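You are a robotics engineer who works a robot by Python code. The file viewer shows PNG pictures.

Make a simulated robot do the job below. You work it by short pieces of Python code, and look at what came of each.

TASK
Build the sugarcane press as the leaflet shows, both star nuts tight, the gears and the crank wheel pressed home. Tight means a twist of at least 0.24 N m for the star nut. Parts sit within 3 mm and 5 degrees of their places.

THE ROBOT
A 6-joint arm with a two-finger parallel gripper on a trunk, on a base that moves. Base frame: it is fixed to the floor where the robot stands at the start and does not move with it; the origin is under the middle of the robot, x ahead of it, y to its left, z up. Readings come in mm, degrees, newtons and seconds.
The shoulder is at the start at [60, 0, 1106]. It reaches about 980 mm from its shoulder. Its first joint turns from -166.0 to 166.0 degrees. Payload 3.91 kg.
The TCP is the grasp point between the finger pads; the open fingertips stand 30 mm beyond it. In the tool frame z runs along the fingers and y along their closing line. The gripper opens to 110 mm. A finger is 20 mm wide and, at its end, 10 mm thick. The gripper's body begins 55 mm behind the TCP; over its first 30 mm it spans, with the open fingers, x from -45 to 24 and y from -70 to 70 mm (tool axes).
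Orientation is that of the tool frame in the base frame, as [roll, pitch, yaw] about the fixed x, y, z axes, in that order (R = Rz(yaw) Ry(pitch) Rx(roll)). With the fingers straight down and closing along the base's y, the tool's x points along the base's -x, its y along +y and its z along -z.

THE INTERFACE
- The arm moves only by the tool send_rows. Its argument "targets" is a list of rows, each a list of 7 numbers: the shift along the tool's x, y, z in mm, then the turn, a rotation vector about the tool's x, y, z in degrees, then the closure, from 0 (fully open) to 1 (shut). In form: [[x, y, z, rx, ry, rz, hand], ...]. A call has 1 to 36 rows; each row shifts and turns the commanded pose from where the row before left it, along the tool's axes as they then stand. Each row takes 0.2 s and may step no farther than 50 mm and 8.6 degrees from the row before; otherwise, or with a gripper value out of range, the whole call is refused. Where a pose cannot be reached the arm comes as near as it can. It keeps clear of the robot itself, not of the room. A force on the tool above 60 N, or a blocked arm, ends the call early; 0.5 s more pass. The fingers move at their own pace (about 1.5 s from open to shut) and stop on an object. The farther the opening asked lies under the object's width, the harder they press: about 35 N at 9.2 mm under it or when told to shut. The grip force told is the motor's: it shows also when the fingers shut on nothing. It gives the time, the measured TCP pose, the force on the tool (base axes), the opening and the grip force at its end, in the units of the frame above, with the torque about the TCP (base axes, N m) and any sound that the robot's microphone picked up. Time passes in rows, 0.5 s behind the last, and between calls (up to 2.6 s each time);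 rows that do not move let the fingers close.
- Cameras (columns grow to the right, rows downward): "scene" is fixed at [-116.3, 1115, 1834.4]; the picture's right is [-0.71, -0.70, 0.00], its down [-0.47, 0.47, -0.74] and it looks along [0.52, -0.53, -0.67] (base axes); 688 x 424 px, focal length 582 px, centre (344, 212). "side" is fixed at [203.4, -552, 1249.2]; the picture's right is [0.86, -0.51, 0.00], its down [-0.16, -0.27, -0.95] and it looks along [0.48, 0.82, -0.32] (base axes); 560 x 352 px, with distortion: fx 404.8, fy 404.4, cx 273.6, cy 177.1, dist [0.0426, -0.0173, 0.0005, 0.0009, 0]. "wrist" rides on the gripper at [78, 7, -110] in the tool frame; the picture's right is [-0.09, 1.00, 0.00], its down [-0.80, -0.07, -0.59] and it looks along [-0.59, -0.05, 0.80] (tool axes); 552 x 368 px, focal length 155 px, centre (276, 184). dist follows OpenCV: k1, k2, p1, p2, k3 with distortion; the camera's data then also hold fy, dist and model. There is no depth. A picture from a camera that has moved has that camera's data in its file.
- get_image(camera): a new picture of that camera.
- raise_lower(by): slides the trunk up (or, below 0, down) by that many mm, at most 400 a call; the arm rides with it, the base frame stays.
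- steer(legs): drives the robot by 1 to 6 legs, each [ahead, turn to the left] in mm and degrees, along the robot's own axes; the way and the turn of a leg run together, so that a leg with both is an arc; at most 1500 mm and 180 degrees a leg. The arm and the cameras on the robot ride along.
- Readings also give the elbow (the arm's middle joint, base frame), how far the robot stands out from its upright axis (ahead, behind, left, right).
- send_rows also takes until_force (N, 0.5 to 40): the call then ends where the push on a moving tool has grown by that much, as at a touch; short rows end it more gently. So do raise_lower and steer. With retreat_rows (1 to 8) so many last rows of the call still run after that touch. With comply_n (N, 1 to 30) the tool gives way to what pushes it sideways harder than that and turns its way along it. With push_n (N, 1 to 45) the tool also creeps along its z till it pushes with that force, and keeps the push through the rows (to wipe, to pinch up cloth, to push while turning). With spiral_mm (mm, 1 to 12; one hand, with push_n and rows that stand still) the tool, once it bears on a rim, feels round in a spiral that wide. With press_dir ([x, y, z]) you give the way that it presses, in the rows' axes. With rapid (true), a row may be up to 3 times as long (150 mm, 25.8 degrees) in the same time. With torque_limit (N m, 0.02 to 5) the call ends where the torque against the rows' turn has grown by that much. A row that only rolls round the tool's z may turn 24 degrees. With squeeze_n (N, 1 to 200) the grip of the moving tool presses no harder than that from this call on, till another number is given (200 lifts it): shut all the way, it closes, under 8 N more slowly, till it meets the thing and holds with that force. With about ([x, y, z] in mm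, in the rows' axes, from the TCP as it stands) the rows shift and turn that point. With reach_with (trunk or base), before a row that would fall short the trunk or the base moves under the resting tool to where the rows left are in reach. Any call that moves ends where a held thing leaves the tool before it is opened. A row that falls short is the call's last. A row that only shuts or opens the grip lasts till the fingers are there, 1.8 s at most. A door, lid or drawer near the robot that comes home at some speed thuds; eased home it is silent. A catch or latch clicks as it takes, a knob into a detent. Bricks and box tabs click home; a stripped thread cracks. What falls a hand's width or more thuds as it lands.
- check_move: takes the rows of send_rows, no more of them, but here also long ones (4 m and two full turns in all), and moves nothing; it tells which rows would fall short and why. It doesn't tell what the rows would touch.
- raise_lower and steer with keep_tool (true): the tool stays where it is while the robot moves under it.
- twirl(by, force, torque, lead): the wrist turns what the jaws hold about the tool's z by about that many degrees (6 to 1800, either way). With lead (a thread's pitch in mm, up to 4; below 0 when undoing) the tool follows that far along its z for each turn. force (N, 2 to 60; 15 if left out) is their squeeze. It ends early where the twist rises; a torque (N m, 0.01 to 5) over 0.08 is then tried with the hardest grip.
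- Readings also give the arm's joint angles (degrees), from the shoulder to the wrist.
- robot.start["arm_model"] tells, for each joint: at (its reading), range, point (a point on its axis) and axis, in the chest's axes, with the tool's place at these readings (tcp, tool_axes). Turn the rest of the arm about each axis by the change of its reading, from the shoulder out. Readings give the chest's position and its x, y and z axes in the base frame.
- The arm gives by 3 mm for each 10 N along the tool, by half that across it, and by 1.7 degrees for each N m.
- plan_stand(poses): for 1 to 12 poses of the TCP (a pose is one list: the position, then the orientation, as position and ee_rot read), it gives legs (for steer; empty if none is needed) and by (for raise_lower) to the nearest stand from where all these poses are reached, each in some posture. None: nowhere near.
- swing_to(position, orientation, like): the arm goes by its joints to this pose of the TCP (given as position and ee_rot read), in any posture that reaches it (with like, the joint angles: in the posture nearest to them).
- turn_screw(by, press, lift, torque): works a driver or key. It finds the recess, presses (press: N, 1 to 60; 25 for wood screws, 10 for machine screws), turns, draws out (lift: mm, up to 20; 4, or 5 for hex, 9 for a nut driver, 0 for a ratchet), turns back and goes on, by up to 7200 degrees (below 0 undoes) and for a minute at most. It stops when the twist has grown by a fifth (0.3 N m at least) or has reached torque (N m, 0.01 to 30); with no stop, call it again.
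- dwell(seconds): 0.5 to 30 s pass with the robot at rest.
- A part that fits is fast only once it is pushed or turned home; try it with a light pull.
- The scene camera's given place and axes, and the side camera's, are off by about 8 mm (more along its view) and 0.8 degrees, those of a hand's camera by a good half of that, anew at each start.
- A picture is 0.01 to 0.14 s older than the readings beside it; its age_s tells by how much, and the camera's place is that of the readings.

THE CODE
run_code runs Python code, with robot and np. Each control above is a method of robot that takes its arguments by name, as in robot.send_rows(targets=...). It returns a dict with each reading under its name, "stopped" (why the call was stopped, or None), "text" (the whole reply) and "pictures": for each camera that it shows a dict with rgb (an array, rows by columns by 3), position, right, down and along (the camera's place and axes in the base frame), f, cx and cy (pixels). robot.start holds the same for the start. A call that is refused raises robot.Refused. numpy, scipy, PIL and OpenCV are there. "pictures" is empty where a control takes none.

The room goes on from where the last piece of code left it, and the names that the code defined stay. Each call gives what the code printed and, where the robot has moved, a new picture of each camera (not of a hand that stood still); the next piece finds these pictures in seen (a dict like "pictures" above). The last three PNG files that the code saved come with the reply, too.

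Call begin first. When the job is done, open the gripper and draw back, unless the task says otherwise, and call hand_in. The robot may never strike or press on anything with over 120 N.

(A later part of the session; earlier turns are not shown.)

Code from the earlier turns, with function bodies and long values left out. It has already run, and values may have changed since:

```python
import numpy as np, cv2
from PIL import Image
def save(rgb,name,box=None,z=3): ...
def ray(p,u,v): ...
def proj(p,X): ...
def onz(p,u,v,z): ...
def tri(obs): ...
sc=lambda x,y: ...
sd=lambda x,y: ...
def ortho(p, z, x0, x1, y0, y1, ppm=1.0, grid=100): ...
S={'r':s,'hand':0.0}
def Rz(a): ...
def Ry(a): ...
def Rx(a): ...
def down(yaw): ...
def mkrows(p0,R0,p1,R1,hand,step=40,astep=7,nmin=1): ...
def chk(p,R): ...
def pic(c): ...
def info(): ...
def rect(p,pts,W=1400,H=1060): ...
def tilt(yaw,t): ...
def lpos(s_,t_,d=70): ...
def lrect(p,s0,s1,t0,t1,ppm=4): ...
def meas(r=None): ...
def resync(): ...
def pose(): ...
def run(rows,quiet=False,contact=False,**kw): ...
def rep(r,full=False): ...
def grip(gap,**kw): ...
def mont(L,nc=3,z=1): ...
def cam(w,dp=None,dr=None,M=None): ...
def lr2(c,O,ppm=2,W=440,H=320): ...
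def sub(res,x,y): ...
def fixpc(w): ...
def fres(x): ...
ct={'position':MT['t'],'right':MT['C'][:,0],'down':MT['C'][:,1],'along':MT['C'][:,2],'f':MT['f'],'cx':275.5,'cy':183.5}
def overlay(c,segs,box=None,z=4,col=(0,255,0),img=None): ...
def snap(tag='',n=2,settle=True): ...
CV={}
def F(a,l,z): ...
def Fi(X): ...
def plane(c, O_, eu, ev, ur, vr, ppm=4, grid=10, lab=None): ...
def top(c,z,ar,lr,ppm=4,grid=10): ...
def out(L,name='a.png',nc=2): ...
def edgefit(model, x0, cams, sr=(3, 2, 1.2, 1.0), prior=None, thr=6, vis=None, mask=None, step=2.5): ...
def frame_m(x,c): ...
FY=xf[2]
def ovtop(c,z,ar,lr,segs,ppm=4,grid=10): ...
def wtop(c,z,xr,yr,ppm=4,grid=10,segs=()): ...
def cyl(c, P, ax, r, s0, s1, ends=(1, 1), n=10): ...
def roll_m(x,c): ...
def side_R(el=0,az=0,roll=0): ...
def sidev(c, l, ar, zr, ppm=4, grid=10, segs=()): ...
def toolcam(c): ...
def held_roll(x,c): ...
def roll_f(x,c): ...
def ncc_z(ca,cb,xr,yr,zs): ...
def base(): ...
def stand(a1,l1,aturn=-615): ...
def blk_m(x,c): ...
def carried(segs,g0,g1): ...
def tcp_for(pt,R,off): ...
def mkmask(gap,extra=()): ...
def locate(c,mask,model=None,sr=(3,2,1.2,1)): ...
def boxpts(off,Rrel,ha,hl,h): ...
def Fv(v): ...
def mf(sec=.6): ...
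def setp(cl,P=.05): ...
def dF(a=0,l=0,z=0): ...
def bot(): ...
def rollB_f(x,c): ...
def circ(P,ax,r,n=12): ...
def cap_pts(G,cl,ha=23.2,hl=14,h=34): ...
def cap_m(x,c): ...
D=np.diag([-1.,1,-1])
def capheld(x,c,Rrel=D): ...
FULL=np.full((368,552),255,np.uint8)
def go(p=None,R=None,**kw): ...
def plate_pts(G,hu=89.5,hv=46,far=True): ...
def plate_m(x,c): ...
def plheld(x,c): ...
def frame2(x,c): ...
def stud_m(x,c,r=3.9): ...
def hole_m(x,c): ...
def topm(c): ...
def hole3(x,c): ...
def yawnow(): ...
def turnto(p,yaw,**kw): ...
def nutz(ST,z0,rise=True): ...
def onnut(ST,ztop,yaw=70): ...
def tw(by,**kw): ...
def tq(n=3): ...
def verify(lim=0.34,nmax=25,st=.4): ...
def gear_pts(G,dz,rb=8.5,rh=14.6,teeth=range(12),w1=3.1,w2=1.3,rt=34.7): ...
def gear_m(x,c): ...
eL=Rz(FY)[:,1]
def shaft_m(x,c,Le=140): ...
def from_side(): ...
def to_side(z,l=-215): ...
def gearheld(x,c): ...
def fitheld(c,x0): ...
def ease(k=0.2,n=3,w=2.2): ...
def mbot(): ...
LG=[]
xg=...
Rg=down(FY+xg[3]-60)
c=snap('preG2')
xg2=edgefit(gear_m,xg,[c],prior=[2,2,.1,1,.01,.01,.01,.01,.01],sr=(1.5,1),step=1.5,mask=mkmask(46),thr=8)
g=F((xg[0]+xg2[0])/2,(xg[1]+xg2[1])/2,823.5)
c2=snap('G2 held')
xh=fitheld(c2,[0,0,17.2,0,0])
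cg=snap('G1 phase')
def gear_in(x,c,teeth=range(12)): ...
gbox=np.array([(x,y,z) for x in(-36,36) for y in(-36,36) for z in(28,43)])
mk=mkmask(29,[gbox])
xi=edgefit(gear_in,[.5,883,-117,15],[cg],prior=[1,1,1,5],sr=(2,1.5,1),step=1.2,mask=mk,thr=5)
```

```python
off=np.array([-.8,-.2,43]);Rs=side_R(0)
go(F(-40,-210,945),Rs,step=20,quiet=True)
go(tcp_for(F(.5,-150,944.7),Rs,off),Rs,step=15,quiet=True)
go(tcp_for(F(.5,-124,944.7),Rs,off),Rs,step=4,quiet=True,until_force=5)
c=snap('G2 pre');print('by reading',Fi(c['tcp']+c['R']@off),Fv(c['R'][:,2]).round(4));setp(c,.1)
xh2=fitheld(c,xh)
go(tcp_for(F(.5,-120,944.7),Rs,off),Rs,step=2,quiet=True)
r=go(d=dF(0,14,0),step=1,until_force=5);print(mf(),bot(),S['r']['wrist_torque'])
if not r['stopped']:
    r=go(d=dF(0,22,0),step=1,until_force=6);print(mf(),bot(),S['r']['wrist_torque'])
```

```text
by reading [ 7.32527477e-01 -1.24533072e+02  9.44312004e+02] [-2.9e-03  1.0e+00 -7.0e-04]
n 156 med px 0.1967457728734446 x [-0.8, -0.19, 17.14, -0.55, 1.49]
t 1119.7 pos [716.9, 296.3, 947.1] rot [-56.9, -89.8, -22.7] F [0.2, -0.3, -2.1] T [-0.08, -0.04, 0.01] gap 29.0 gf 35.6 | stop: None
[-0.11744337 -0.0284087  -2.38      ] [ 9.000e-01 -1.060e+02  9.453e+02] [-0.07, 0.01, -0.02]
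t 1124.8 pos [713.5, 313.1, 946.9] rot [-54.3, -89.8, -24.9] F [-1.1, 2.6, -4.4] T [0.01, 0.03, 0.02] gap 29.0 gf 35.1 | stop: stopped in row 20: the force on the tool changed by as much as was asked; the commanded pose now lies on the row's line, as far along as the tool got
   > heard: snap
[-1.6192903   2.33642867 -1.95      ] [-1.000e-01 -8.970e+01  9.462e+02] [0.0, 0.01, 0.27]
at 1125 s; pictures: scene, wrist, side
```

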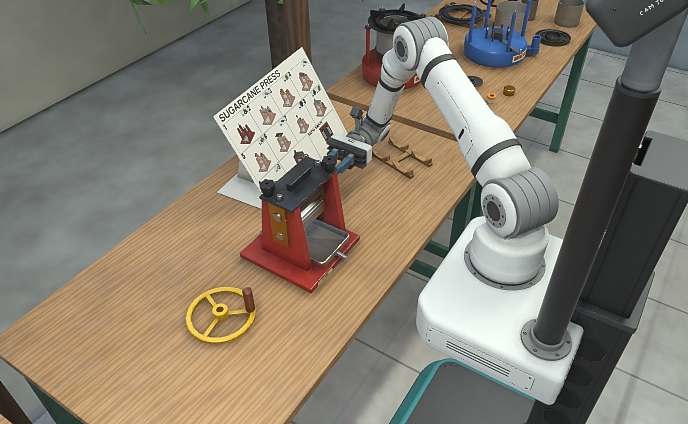

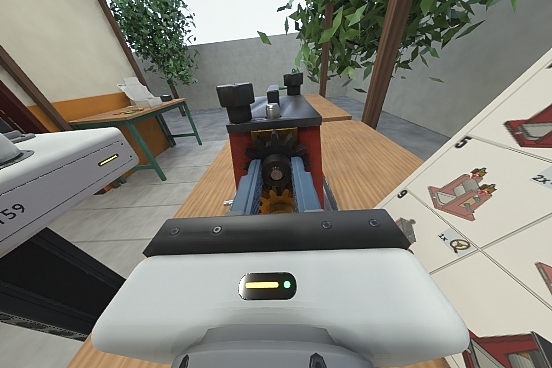

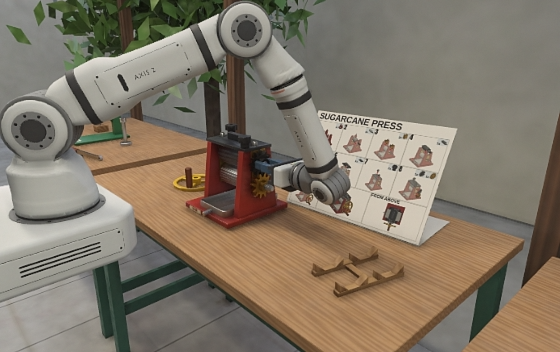

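```python
ease(w=1.9)
for i in range(9):
    go(d=dF(0,1,0),quiet=True,contact=True);f=mf();print('push',f.round(1),mbot())
    if f[1]<-11: break
ca=snap('pull0')
for i in range(14):
    go(d=dF(0,-1,0),quiet=True,contact=True);f=mf();print('pull',f.round(1),mbot())
    if f[1]>7: break
cb=snap('pull1')
out([overlay(c,[],(235,120,320,215),9) for c in(ca,cb)],'q.png')
```

```text
eased [-1.6  1.9  0.4] [0.0, -0.01, 0.24]
push [0.1 0.1 1.1] [-3.000e-01 -8.980e+01  9.461e+02]
push [-0.3 -3.3  1.1] [-3.000e-01 -8.980e+01  9.462e+02]
push [ 0.9 -4.4  0.6] [-4.000e-01 -8.970e+01  9.462e+02]
push [-1.4 -6.1  0.6] [-4.000e-01 -8.960e+01  9.461e+02]
push [-0.3 -7.3  0.5] [-5.000e-01 -8.950e+01  9.462e+02]
push [-2.4 -8.6  0.5] [-3.000e-01 -8.950e+01  9.462e+02]
push [ -1.1 -10.9   0.4] [-6.000e-01 -8.950e+01  9.462e+02]
push [ -2.  -13.3  -0. ] [-4.000e-01 -8.950e+01  9.462e+02]
pull [ -1.5 -13.4   0.4] [-4.000e-01 -8.950e+01  9.462e+02]
pull [ -0.8 -10.6   0.7] [-5.000e-01 -8.950e+01  9.462e+02]
pull [-2.3 -8.8  0.5] [-6.000e-01 -8.950e+01  9.462e+02]
pull [-1.4 -5.7  0.9] [-5.000e-01 -8.950e+01  9.462e+02]
pull [-3.  -4.4  0.5] [-5.000e-01 -8.950e+01  9.462e+02]
pull [-0.5 -3.1  1. ] [-3.000e-01 -8.950e+01  9.462e+02]
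pull [-2.2 -1.7  1. ] [-6.000e-01 -8.950e+01  9.462e+02]
pull [-1.5  1.8  1. ] [-4.000e-01 -8.950e+01  9.462e+02]
pull [-0.8  4.9  1.2] [-4.000e-01 -8.950e+01  9.462e+02]
pull [-1.5  5.2  1.4] [-3.000e-01 -9.010e+01  9.462e+02]
pull [-0.4  5.3  1.1] [-4.000e-01 -9.210e+01  9.453e+02]
pull [-1.6  5.4  1.1] [-2.000e-01 -9.260e+01  9.452e+02]
pull [-0.6  5.9  1.5] [ 8.000e-01 -9.220e+01  9.447e+02]
pull [-0.1  7.7  1.5] [ 8.000e-01 -9.220e+01  9.447e+02]
at 1151 s; pictures: scene, wrist, side, q.png
```

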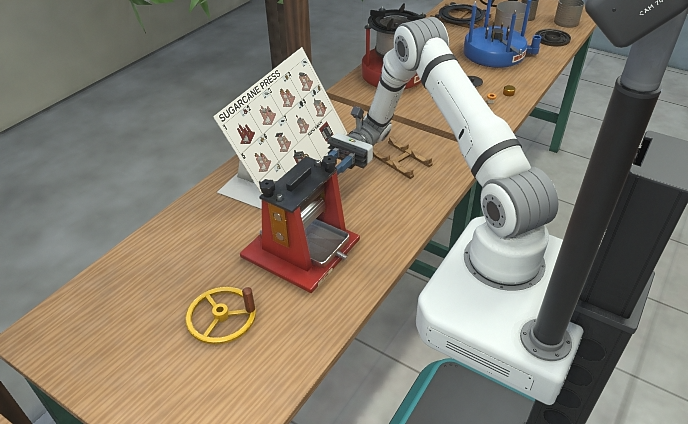

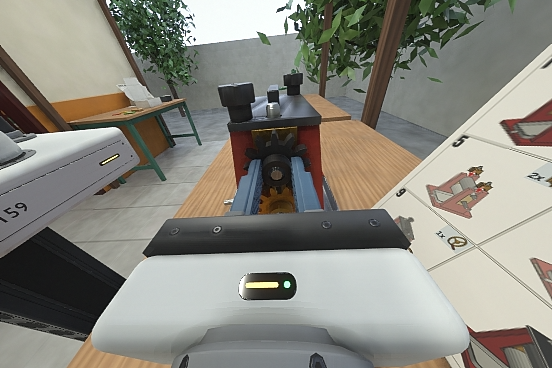

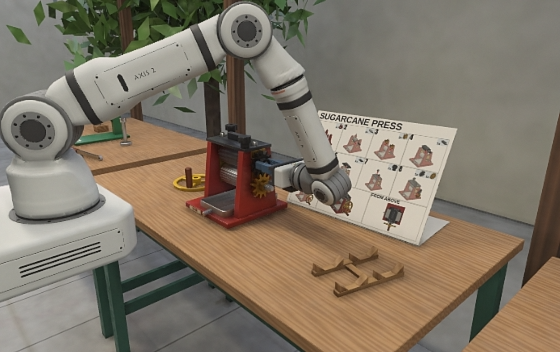

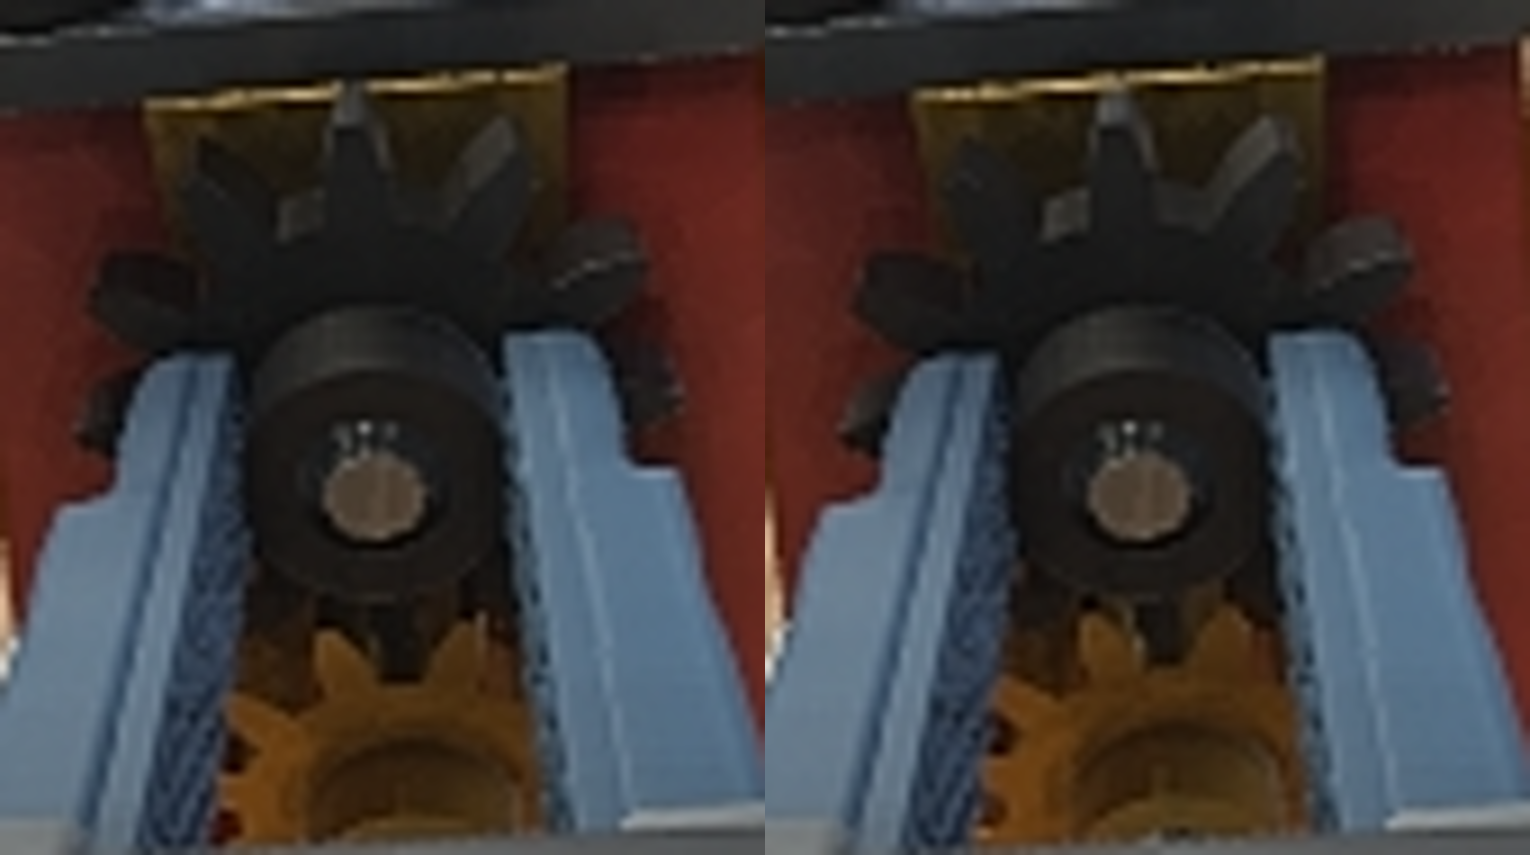

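```python
for i in range(9):
    go(d=dF(0,1,0),quiet=True,contact=True);f=mf();b=mbot();print('push',f.round(1),b)
    if f[1]<-3.5 and b[1]>-91.6: break
go(d=dF(0,-1.5,0),quiet=True,contact=True);print(mf())
grip(46);resync()
go(d=dF(0,-45,0),step=6,until_force=5,quiet=True)
cg=snap('gears')
from_side()
go(F(-60,100,1110),down(FY-20),hand=1-70/110,quiet=True)
go(F(0,290,1080),down(FY-20),quiet=True)
LW=[]
for a,l,z,yaw in [(70,290,925,0),(30,270,920,-80),(0,270,920,-125),(30,310,925,-30),(27,320,925,70)]:
    go(F(a,l,z),down(FY+yaw),step=25,quiet=True,until_force=8);LW.append(snap('W'))
info()
out([top(c,790,(-70,125),(190,385),2.8,10) for c in LW],'p.png',3)
```

```text
push [-0.5  7.3  1.5] [ 8.000e-01 -9.220e+01  9.447e+02]
push [-1.1  4.8  1. ] [ 7.000e-01 -9.220e+01  9.447e+02]
push [-1.7  2.   1.4] [ 7.000e-01 -9.220e+01  9.447e+02]
push [-0.1  0.1  0.6] [ 7.000e-01 -9.220e+01  9.447e+02]
push [-0.3 -3.2  1. ] [ 7.000e-01 -9.220e+01  9.447e+02]
push [-1.4 -5.4  0.5] [ 8.000e-01 -9.200e+01  9.447e+02]
push [-1.4 -5.4  0.5] [ 7.000e-01 -9.200e+01  9.447e+02]
push [-1.4 -5.5  0.4] [-6.000e-01 -9.160e+01  9.447e+02]
push [-0.7 -4.8  0.2] [-2.000e-01 -8.910e+01  9.458e+02]
[-0.88837158 -2.67054226  0.45      ]
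t 1161.0 pos [713.3, 314.1, 946.0] rot [-35.2, -89.7, -44.0] F [1.2, -1.2, 0.1] T [-0.03, 0.01, 0.0] gap 45.6 gf 0.1 | stop: None
   > mean force: [0.16, -1.55, -0.03]
{'joint angles': [-36.0, 48.9, 0.0, 81.2, 0.2, 49.7, -33.2], 'elbow': [447.2, 532.3, 1337.6], 'trunk travel left (down, up)': [-531.0, 79.0], 'robot x, y, heading': [167.7, 279.1, 11.6], 'chest position': [168.8, 280.9, 1105.0], 'stands out': [634.0, 260.0, 430.0, 263.0]}
at 1195 s; pictures: scene, wrist, side, p.png
```

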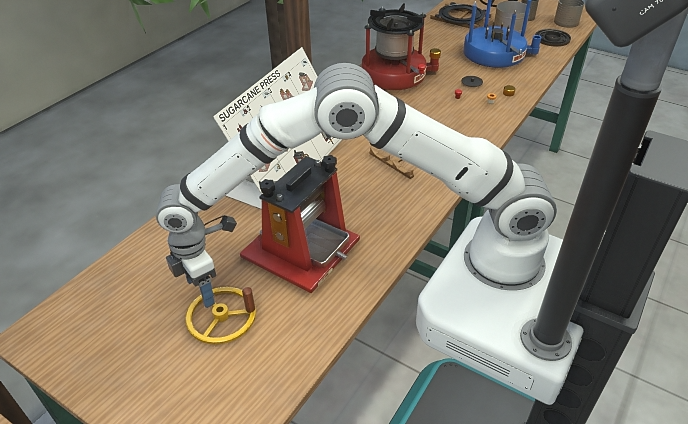

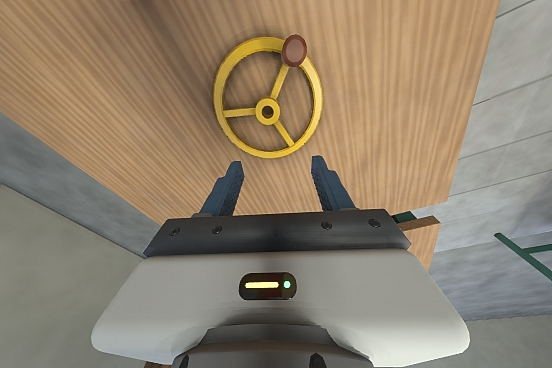

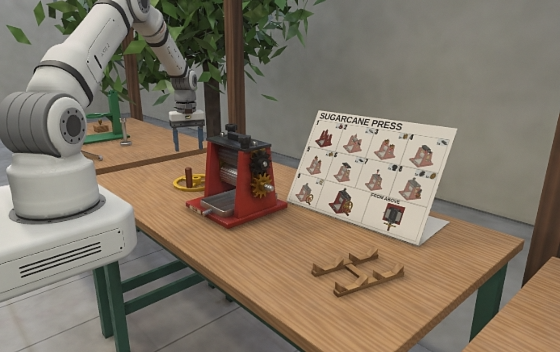

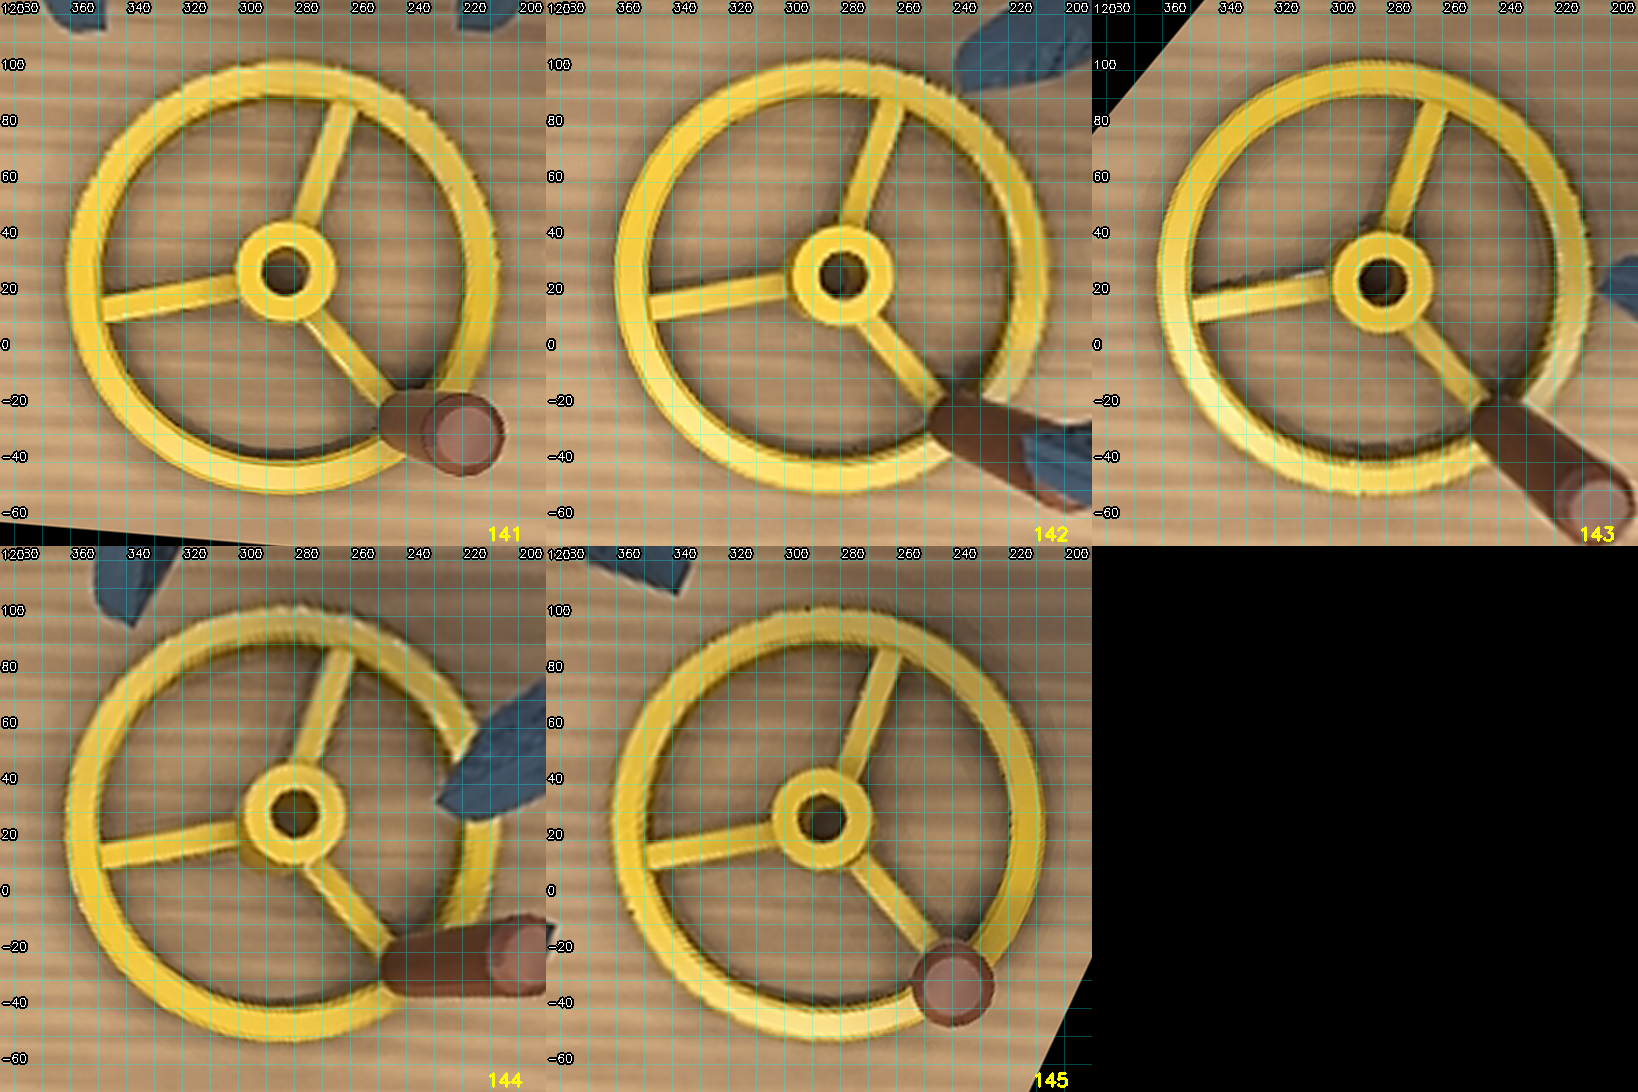

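```python
def wheel_pts(G,rb,rh,dz,ro,ri,ph,hz,rim=True,arc=(25,335)):
    cir=lambda r,z,t0=0,t1=360,n=16,cx=0:[G(cx+r*np.cos(t),r*np.sin(t),z) for t in np.radians(np.linspace(t0,t1,n+1))]
    o=[cir(rb,0),cir(rh,0)]
    if rim: o+=[cir(ro,-dz,*arc,40),cir(ri,-dz,*arc,40)]
    return o
def wheel_m(x,c):
    a,l,z,rb,rh,dz,ro,ri,rx,ry=x
    return wheel_pts(lambda u,v,w_:F(a,l,z)+Rz(FY)@Rx(rx)@Ry(ry)@Rz(-138)@np.array([u,v,w_]),rb,rh,dz,ro,ri,0,0)
xw=edgefit(wheel_m,[26,284,806,8.5,17,19,77,65,0,0],LW,prior=[2,2,3,1,1,3,1,1,1,1],sr=(2,1.5,1),step=3,mask=mkmask(70),thr=10)
def hand_m(x,c): return [circ(F(x[0],x[1],x[2]),[0,0,1],x[3])]
xhd=edgefit(hand_m,[-26,237,853,10.3],[LW[0],LW[4]],prior=[3,3,5,1],sr=(3,2,1),step=1.5,mask=mkmask(70))
print(np.degrees(np.arctan2(xhd[1]-xw[1],xhd[0]-xw[0])),np.hypot(xhd[1]-xw[1],xhd[0]-xw[0]))
out([ovtop(c,790,(-70,125),(190,385),wheel_m(xw,c)+hand_m(xhd,c),2.8,0) for c in (LW[0],LW[3],LW[4])],'p.png',3)
Image.fromarray(np.hstack([overlay(CV[34],[],(390,0,552,100),5)[:500],overlay(CV[107],[],(410,0,552,150),5)[:500]])).save('q.png')
```

```text
n 1151 med px 0.19790886849921085 x [25.88, 284.25, 803.99, 8.39, 17.08, 14.71, 77.61, 65.7, -0.27, -0.2]
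n 50 med px 0.32009527739718946 x [-25.92, 239.54, 857.56, 8.97]
-139.19450382964018 68.42557219255522
at 1195 s; pictures: p.png, q.png
```

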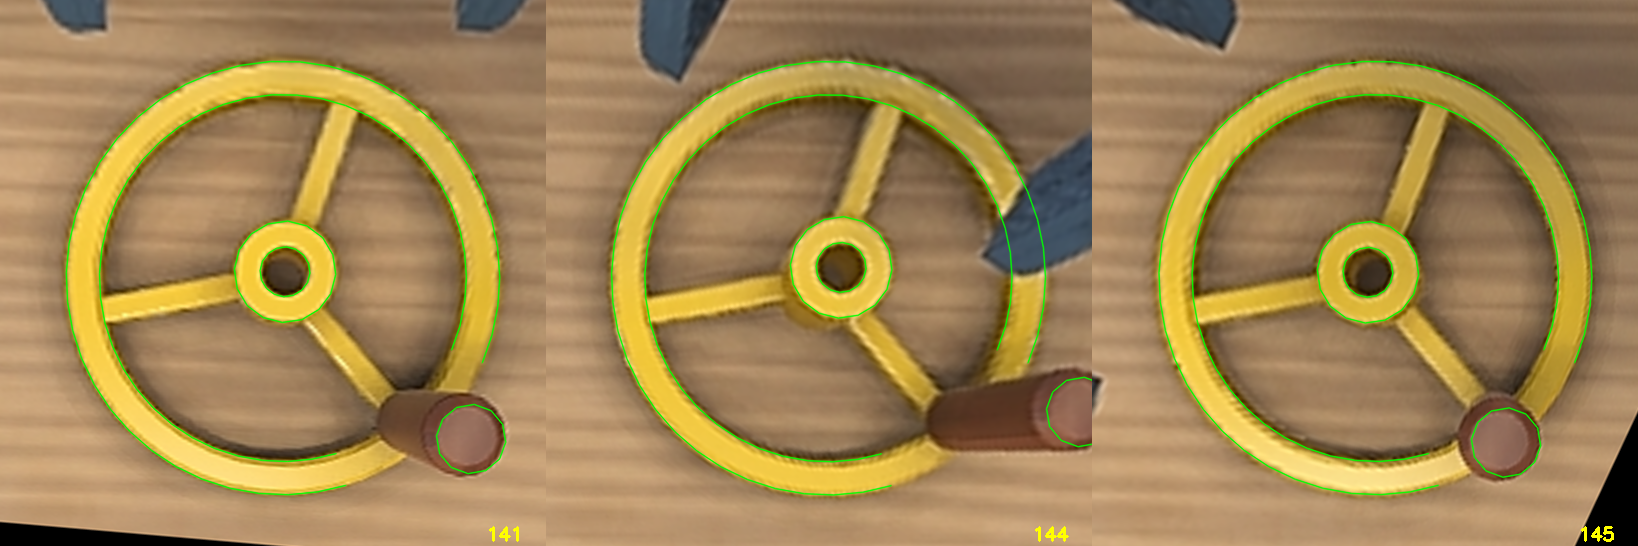

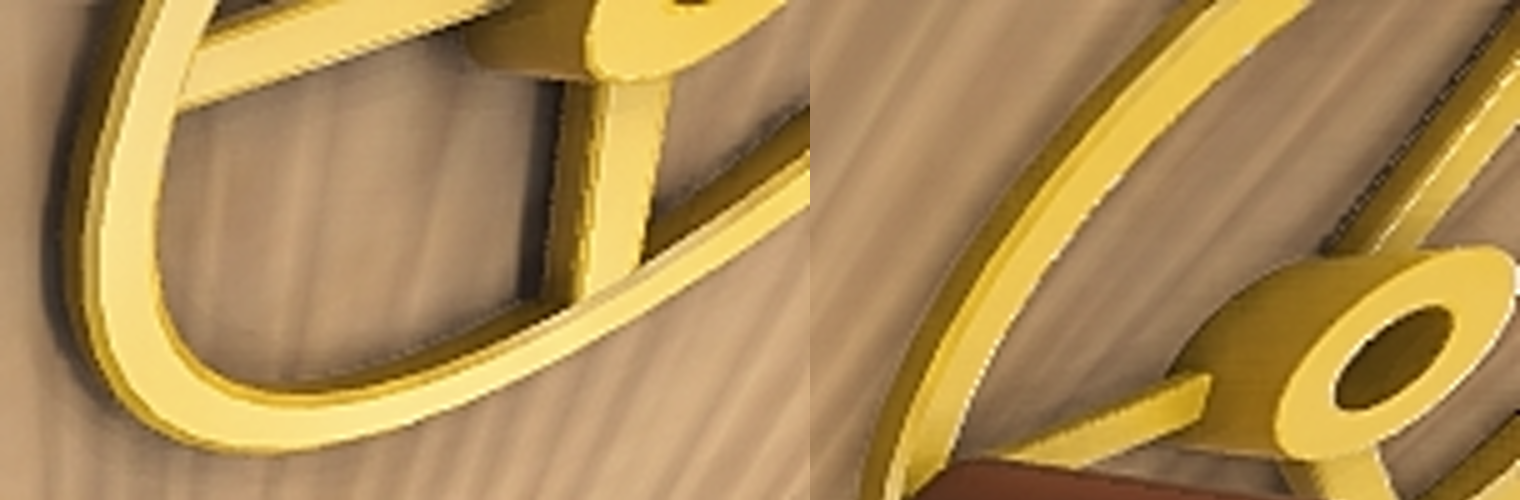

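```python
g=F(xw[0],xw[1],823.5)
S['hand']=1-52/110
turnto(g+[0,0,100],-128);Rg=down(FY-128)
go(g+[0,0,25],Rg,step=15,quiet=True,until_force=6)
c=snap('preW')
xw2=edgefit(wheel_m,xw,[c],prior=[2,2,.1,.01,.01,.01,.01,.01,.01,.01],sr=(1.5,1),step=2,mask=mkmask(52),thr=10)
setp(c);g=F((xw[0]+xw2[0])/2,(xw[1]+xw2[1])/2,823.5)
r=go(g+[0,0,3],Rg,step=4,until_force=4,quiet=True)
r=go(d=[0,0,-9],step=.7,until_force=3);print(Fi(S['p']))
go(d=[0,0,.9],quiet=True,contact=True)
grip(0)
c1=snap('W gripped');print(Fi(c1['tcp']))
go(d=[0,0,25],step=5);print(mf(),S['r']['wrist_torque'])
c2=snap('W held')
def wheld(x,c):
    Rr=Ry(x[3])@Rx(x[4])@D@Rz(-11)
    return wheel_pts(lambda u,v,w_:np.array(x[:3])+Rr@np.array([u,v,w_]),8.4,17.05,14.7,77.6,65.7,0,0,arc=(95,285))
def fitw(c,x0): return edgefit(wheld,x0,[toolcam(c)],prior=[1.5,.7,.15,2,1],sr=(1.5,1,1),step=2,mask=FULL,thr=10)
x1=fitw(c1,[0,0,c1['tcp'][2]-804,0,0]);xh=fitw(c2,x1);info()
out([overlay(toolcam(c_),wheld(x_,ct),(185,60,365,220),4.5) for c_,x_ in((c1,x1),(c2,xh))],'q.png')
```

```text
n 321 med px 0.11970656102921841 x [26.23, 284.87, 803.62, 8.39, 17.08, 14.71, 77.82, 65.7, -0.27, -0.2]
t 1210.9 pos [660.5, 727.1, 820.3] rot [179.9, -0.1, 63.0] F [-0.7, -0.3, 0.4] T [-0.05, -0.02, 0.0] gap 51.5 gf 0.0 | stop: stopped in row 13: the force on the tool changed by as much as was asked; the commanded pose now lies on the row's line, as far along as the tool got
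[ 25.91482584 283.89289829 820.3       ]
t 1212.5 pos [662.2, 727.3, 819.9] rot [180.0, 0.0, 63.0] F [-0.8, -0.4, 0.0] T [0.03, 0.01, 0.07] gap 32.8 gf 34.7 | stop: None
   > mean force: [0.0, -0.24, -0.02]
[ 26.48632772 284.02823156 820.38160224]
t 1214.4 pos [661.3, 728.0, 845.7] rot [179.9, 0.0, 63.0] F [0.5, 0.1, -4.0] T [0.0, -0.03, 0.0] gap 32.8 gf 34.7 | stop: None
[-0.21813581  0.29633894 -4.11      ] [0.01, -0.02, 0.03]
n 262 med px 0.18860223699419332 x [-0.26, -0.22, 16.21, 0.48, -0.1]
n 259 med px 0.18675580678305007 x [-0.25, -0.22, 16.14, 0.48, -0.08]
{'joint angles': [-33.6, 54.0, 0.0, 86.1, -0.1, 39.8, 162.2], 'elbow': [473.9, 537.4, 1309.2], 'trunk travel left (down, up)': [-531.0, 79.0], 'robot x, y, heading': [167.7, 279.1, 11.6], 'chest position': [169.1, 281.1, 1105.0], 'stands out': [650.0, 260.0, 421.0, 263.0]}
at 1215 s; pictures: scene, wrist, side, q.png
```

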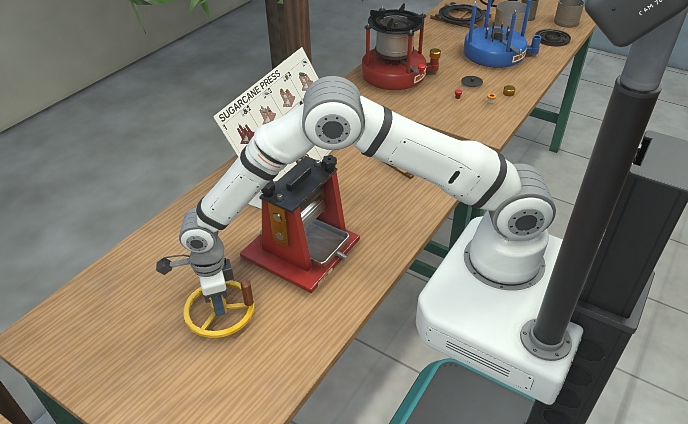

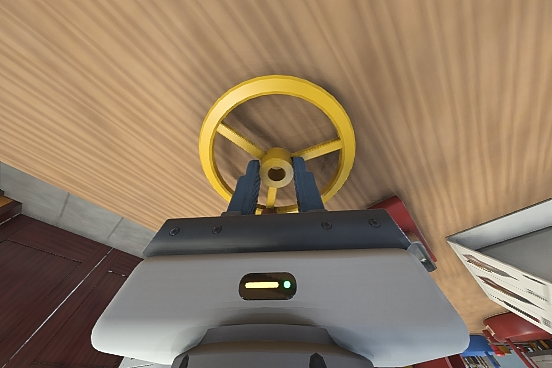

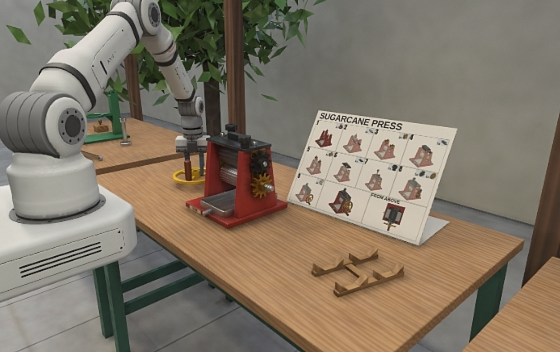

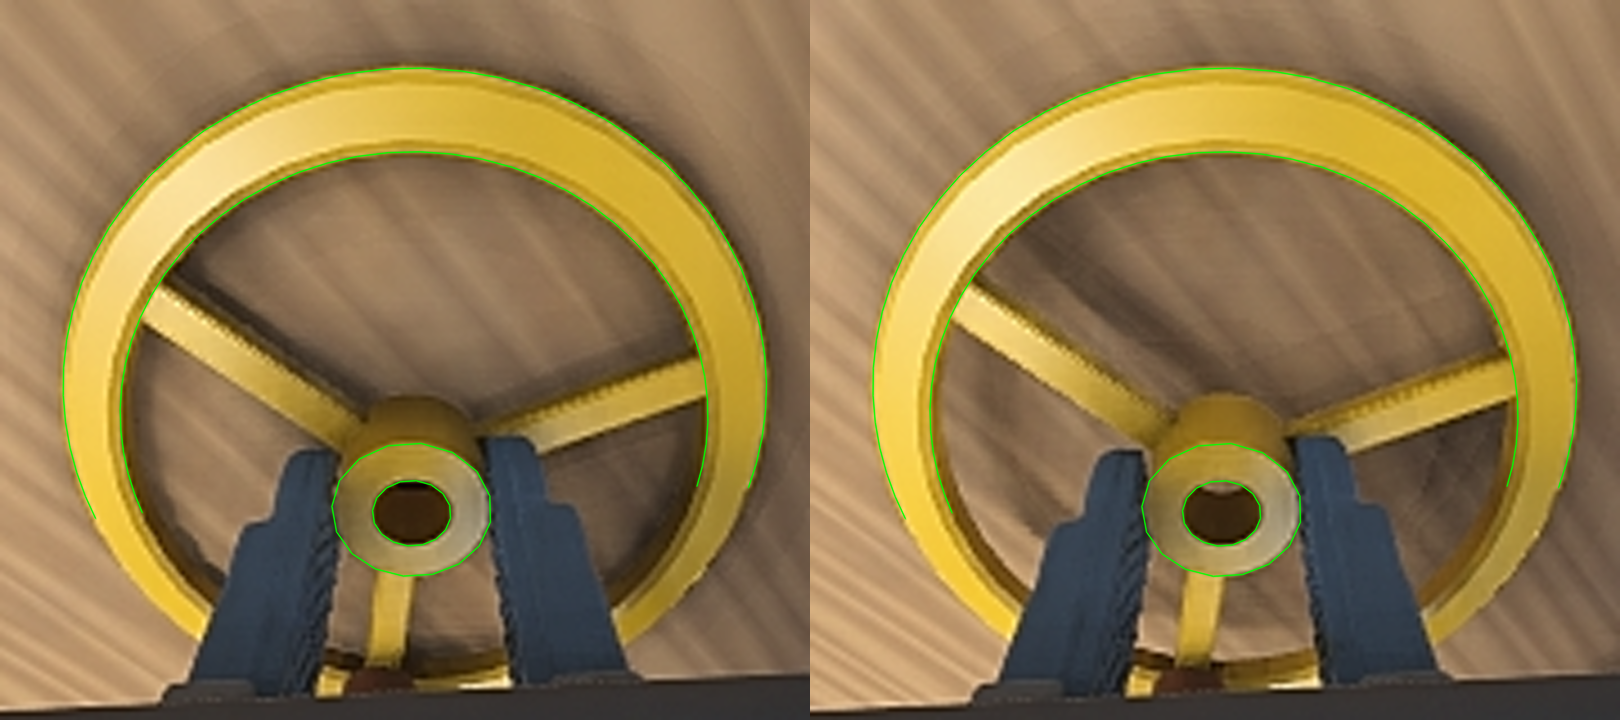

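```python
hd=c1['R'].T@(Rz(FY-138.8)@[1,0,0]);roll=np.degrees(np.arctan2(-hd[1],-hd[0]));print(hd,roll)
Rs=side_R(0)@Rz(-roll);print((Rs@hd).round(3))
go(F(20,285,1115),Rg,step=25,quiet=True)
go(F(-40,150,1115),down(FY-70),step=20,astep=5,quiet=True)
to_side(945,-215)
go(F(0,-205,883),Rs,step=10,astep=3,quiet=True,until_force=6)
c3=snap('W side');print(mf(),S['r']['wrist_torque']);info()
xh2=fitw(c3,xh)
Image.fromarray(overlay(toolcam(c3),wheld(xh2,ct),(185,20,365,220),5)).save('q.png')
```

```text
[-9.81692058e-01 -1.90473231e-01 -8.07518323e-04] 10.98040633432258
[ 0.    -0.001 -1.   ]
[ 0.04933605  0.2043672  -4.02      ] [-0.14, -0.02, 0.03]
{'joint angles': [36.7, 71.8, 0.0, 81.4, 57.2, 105.6, 11.5], 'elbow': [583.2, 127.5, 1196.2], 'trunk travel left (down, up)': [-531.0, 79.0], 'robot x, y, heading': [167.7, 279.1, 11.6], 'chest position': [169.1, 280.8, 1105.0], 'stands out': [597.0, 260.0, 263.0, 398.0]}
n 233 med px 0.20013892133190087 x [-0.6, -0.12, 16.81, 1.66, 0.14]
at 1236 s; pictures: scene, wrist, side, q.png
```

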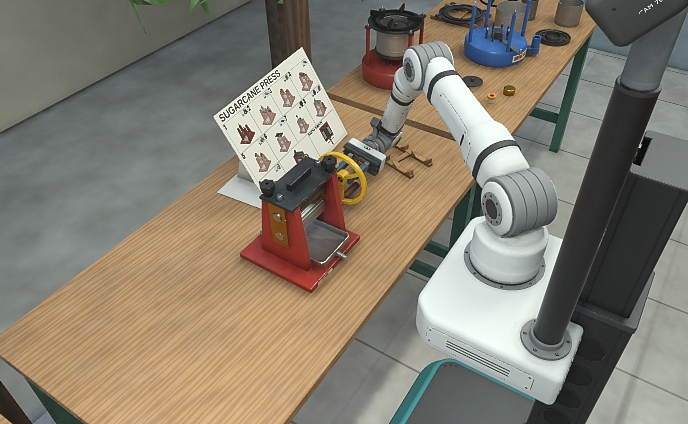

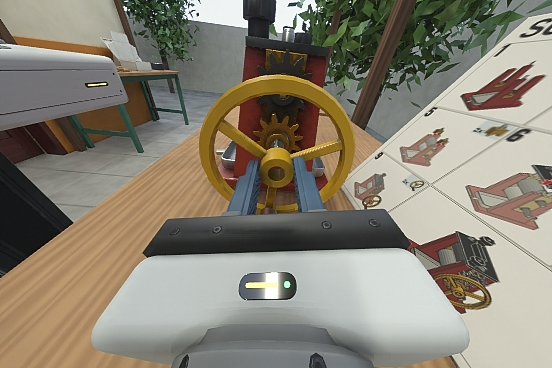

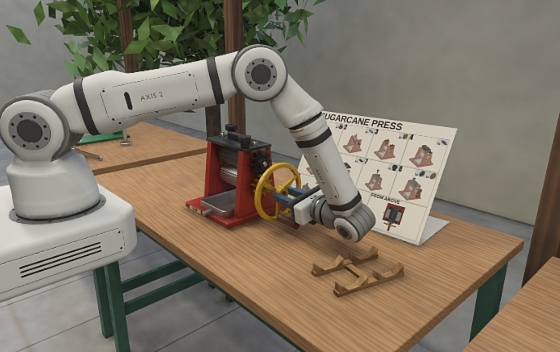

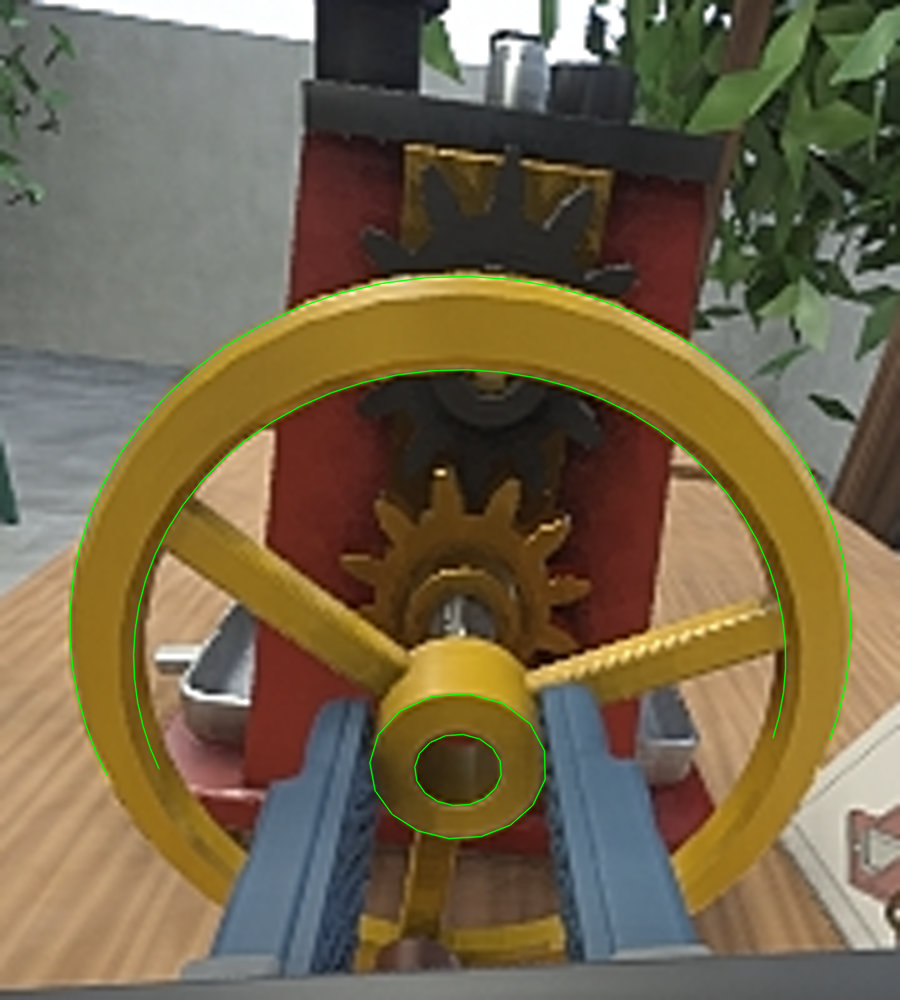

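```python
off=np.array([-.3,-.2,40.5])
setp(c3,.15)
go(tcp_for(F(.4,-149,883),Rs,off),Rs,step=4,quiet=True,until_force=5)
c=snap('W pre');print('by reading',Fi(c['tcp']+c['R']@off),Fv(c['R'][:,2]).round(4));setp(c,.1)
go(tcp_for(F(.4,-145,883),Rs,off),Rs,step=2,quiet=True)
r=go(d=dF(0,15,0),step=1,until_force=5);print(mf(),bot(),S['r']['wrist_torque'])
if not r['stopped']:
    r=go(d=dF(0,22,0),step=1,until_force=6);print(mf(),bot(),S['r']['wrist_torque'])
```

```text
by reading [ 8.07407431e-01 -1.49414158e+02  8.84086579e+02] [4.0e-04 1.0e+00 5.8e-03]
t 1242.4 pos [721.6, 274.8, 884.3] rot [89.4, -79.0, -168.8] F [2.1, -1.8, 0.0] T [0.01, 0.01, 0.02] gap 32.7 gf 35.0 | stop: None
[ 1.52791268 -0.74073129  0.8       ] [ 5.000e-01 -1.301e+02  8.829e+02] [0.04, -0.01, -0.03]
t 1244.8 pos [720.6, 280.9, 882.1] rot [89.9, -79.0, -169.0] F [-1.1, 1.0, -2.5] T [-0.08, -0.06, 0.01] gap 32.7 gf 35.4 | stop: stopped in row 6: the force on the tool changed by as much as was asked; the commanded pose now lies on the row's line, as far along as the tool got
[ 0.33149326  0.72049442 -2.92      ] [ 8.000e-01 -1.251e+02  8.818e+02] [-0.08, -0.04, -0.01]
at 1245 s; pictures: scene, wrist, side
```

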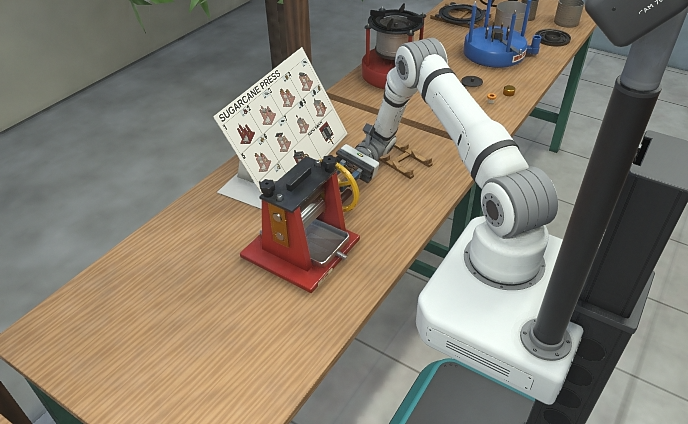

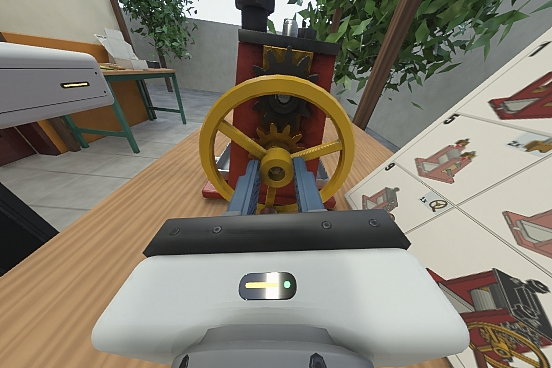

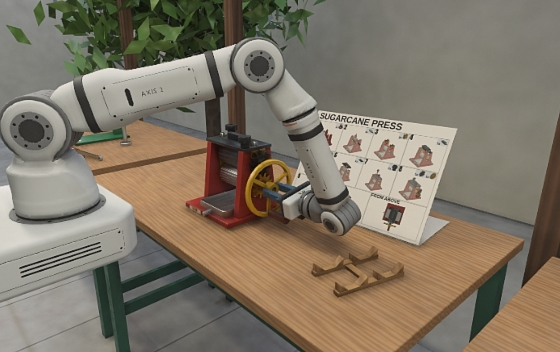

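```python
ease(w=4.05)
r=go(d=dF(0,16,0),step=.8,until_force=8);print(mf(),bot(),S['r']['wrist_torque'])
```

```text
eased [-0.4 -0.4 -3.6] [-0.1, 0.02, 0.02]
t 1251.6 pos [717.4, 288.6, 883.9] rot [89.3, -78.9, -168.9] F [1.1, -1.5, -3.4] T [-0.1, -0.08, -0.02] gap 32.7 gf 34.6 | stop: stopped in row 17: the force on the tool changed by as much as was asked; the commanded pose now lies on the row's line, as far along as the tool got
   > heard: snap
[ 1.28141635 -2.02733129 -1.17      ] [-5.000e-01 -1.170e+02  8.837e+02] [-0.08, -0.05, 0.19]
at 1252 s; pictures: scene, wrist, side
```

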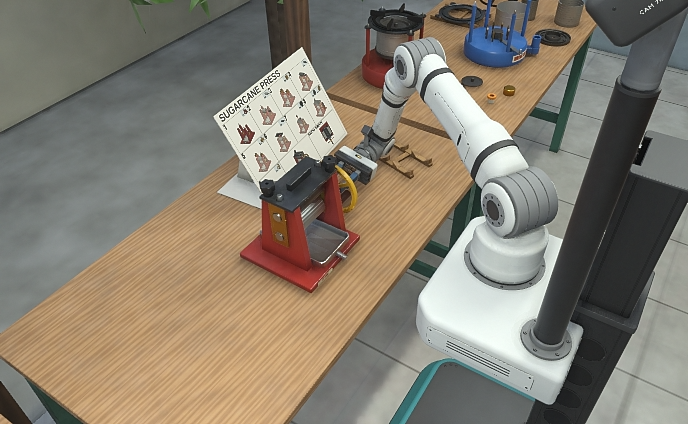

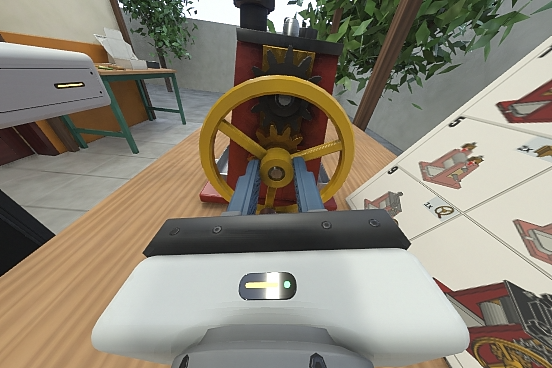

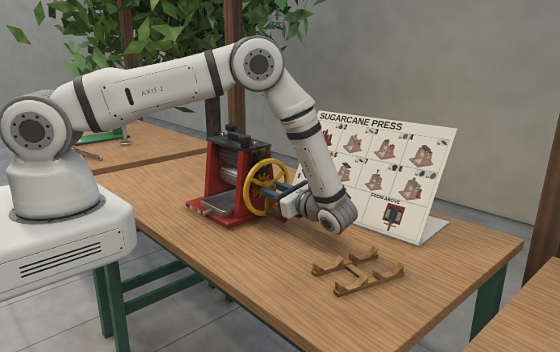

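```python
ease(w=2.5)
for i in range(10):
    go(d=dF(0,1,0),quiet=True,contact=True);f=mf();print('push',f.round(1),mbot())
    if f[1]<-11: break
ca=snap('pull0');b0=mbot()[1]
for i in range(16):
    go(d=dF(0,-1,0),quiet=True,contact=True);f=mf();print('pull',f.round(1),mbot())
    if f[1]>8: break
cb=snap('pull1')
out([overlay(c,[],(235,120,320,215),9) for c in(ca,cb)],'q.png')
```

```text
eased [-1.  -0.1 -3.5] [0.01, 0.01, -0.18]
push [-1.9 -3.  -4.2] [-6.000e-01 -1.170e+02  8.836e+02]
push [-0.5 -4.3 -4. ] [-6.000e-01 -1.170e+02  8.836e+02]
push [-1.1 -7.6 -4.1] [-5.000e-01 -1.170e+02  8.836e+02]
push [-3.9 -8.8 -4.6] [-5.000e-01 -1.169e+02  8.836e+02]
push [ -2.3 -10.7  -4. ] [-5.000e-01 -1.169e+02  8.836e+02]
push [ -3.3 -13.4  -4.9] [-6.000e-01 -1.169e+02  8.836e+02]
pull [ -1.1 -12.5  -4.7] [-4.000e-01 -1.169e+02  8.836e+02]
pull [ -2.1 -10.5  -4.2] [-4.000e-01 -1.169e+02  8.836e+02]
pull [-1.8 -7.5 -4.3] [-4.000e-01 -1.169e+02  8.836e+02]
pull [-0.5 -4.6 -4.1] [-4.000e-01 -1.169e+02  8.836e+02]
pull [-2.3 -3.  -3.6] [-4.000e-01 -1.169e+02  8.836e+02]
pull [-1.3  0.3 -3.7] [-4.000e-01 -1.169e+02  8.836e+02]
pull [-1.2 -0.2 -3.6] [-4.000e-01 -1.169e+02  8.836e+02]
pull [-0.2  3.4 -3.7] [-4.000e-01 -1.169e+02  8.836e+02]
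pull [-1.8  5.3 -3. ] [-3.000e-01 -1.171e+02  8.836e+02]
pull [-1.   4.7 -3.2] [ 4.000e-01 -1.187e+02  8.831e+02]
pull [ 0.4  5.5 -3. ] [ 3.000e-01 -1.189e+02  8.831e+02]
pull [-1.2  6.1 -3.4] [-4.000e-01 -1.196e+02  8.837e+02]
pull [-0.6  8.1 -2.8] [-3.000e-01 -1.196e+02  8.837e+02]
at 1274 s; pictures: scene, wrist, side, q.png
```

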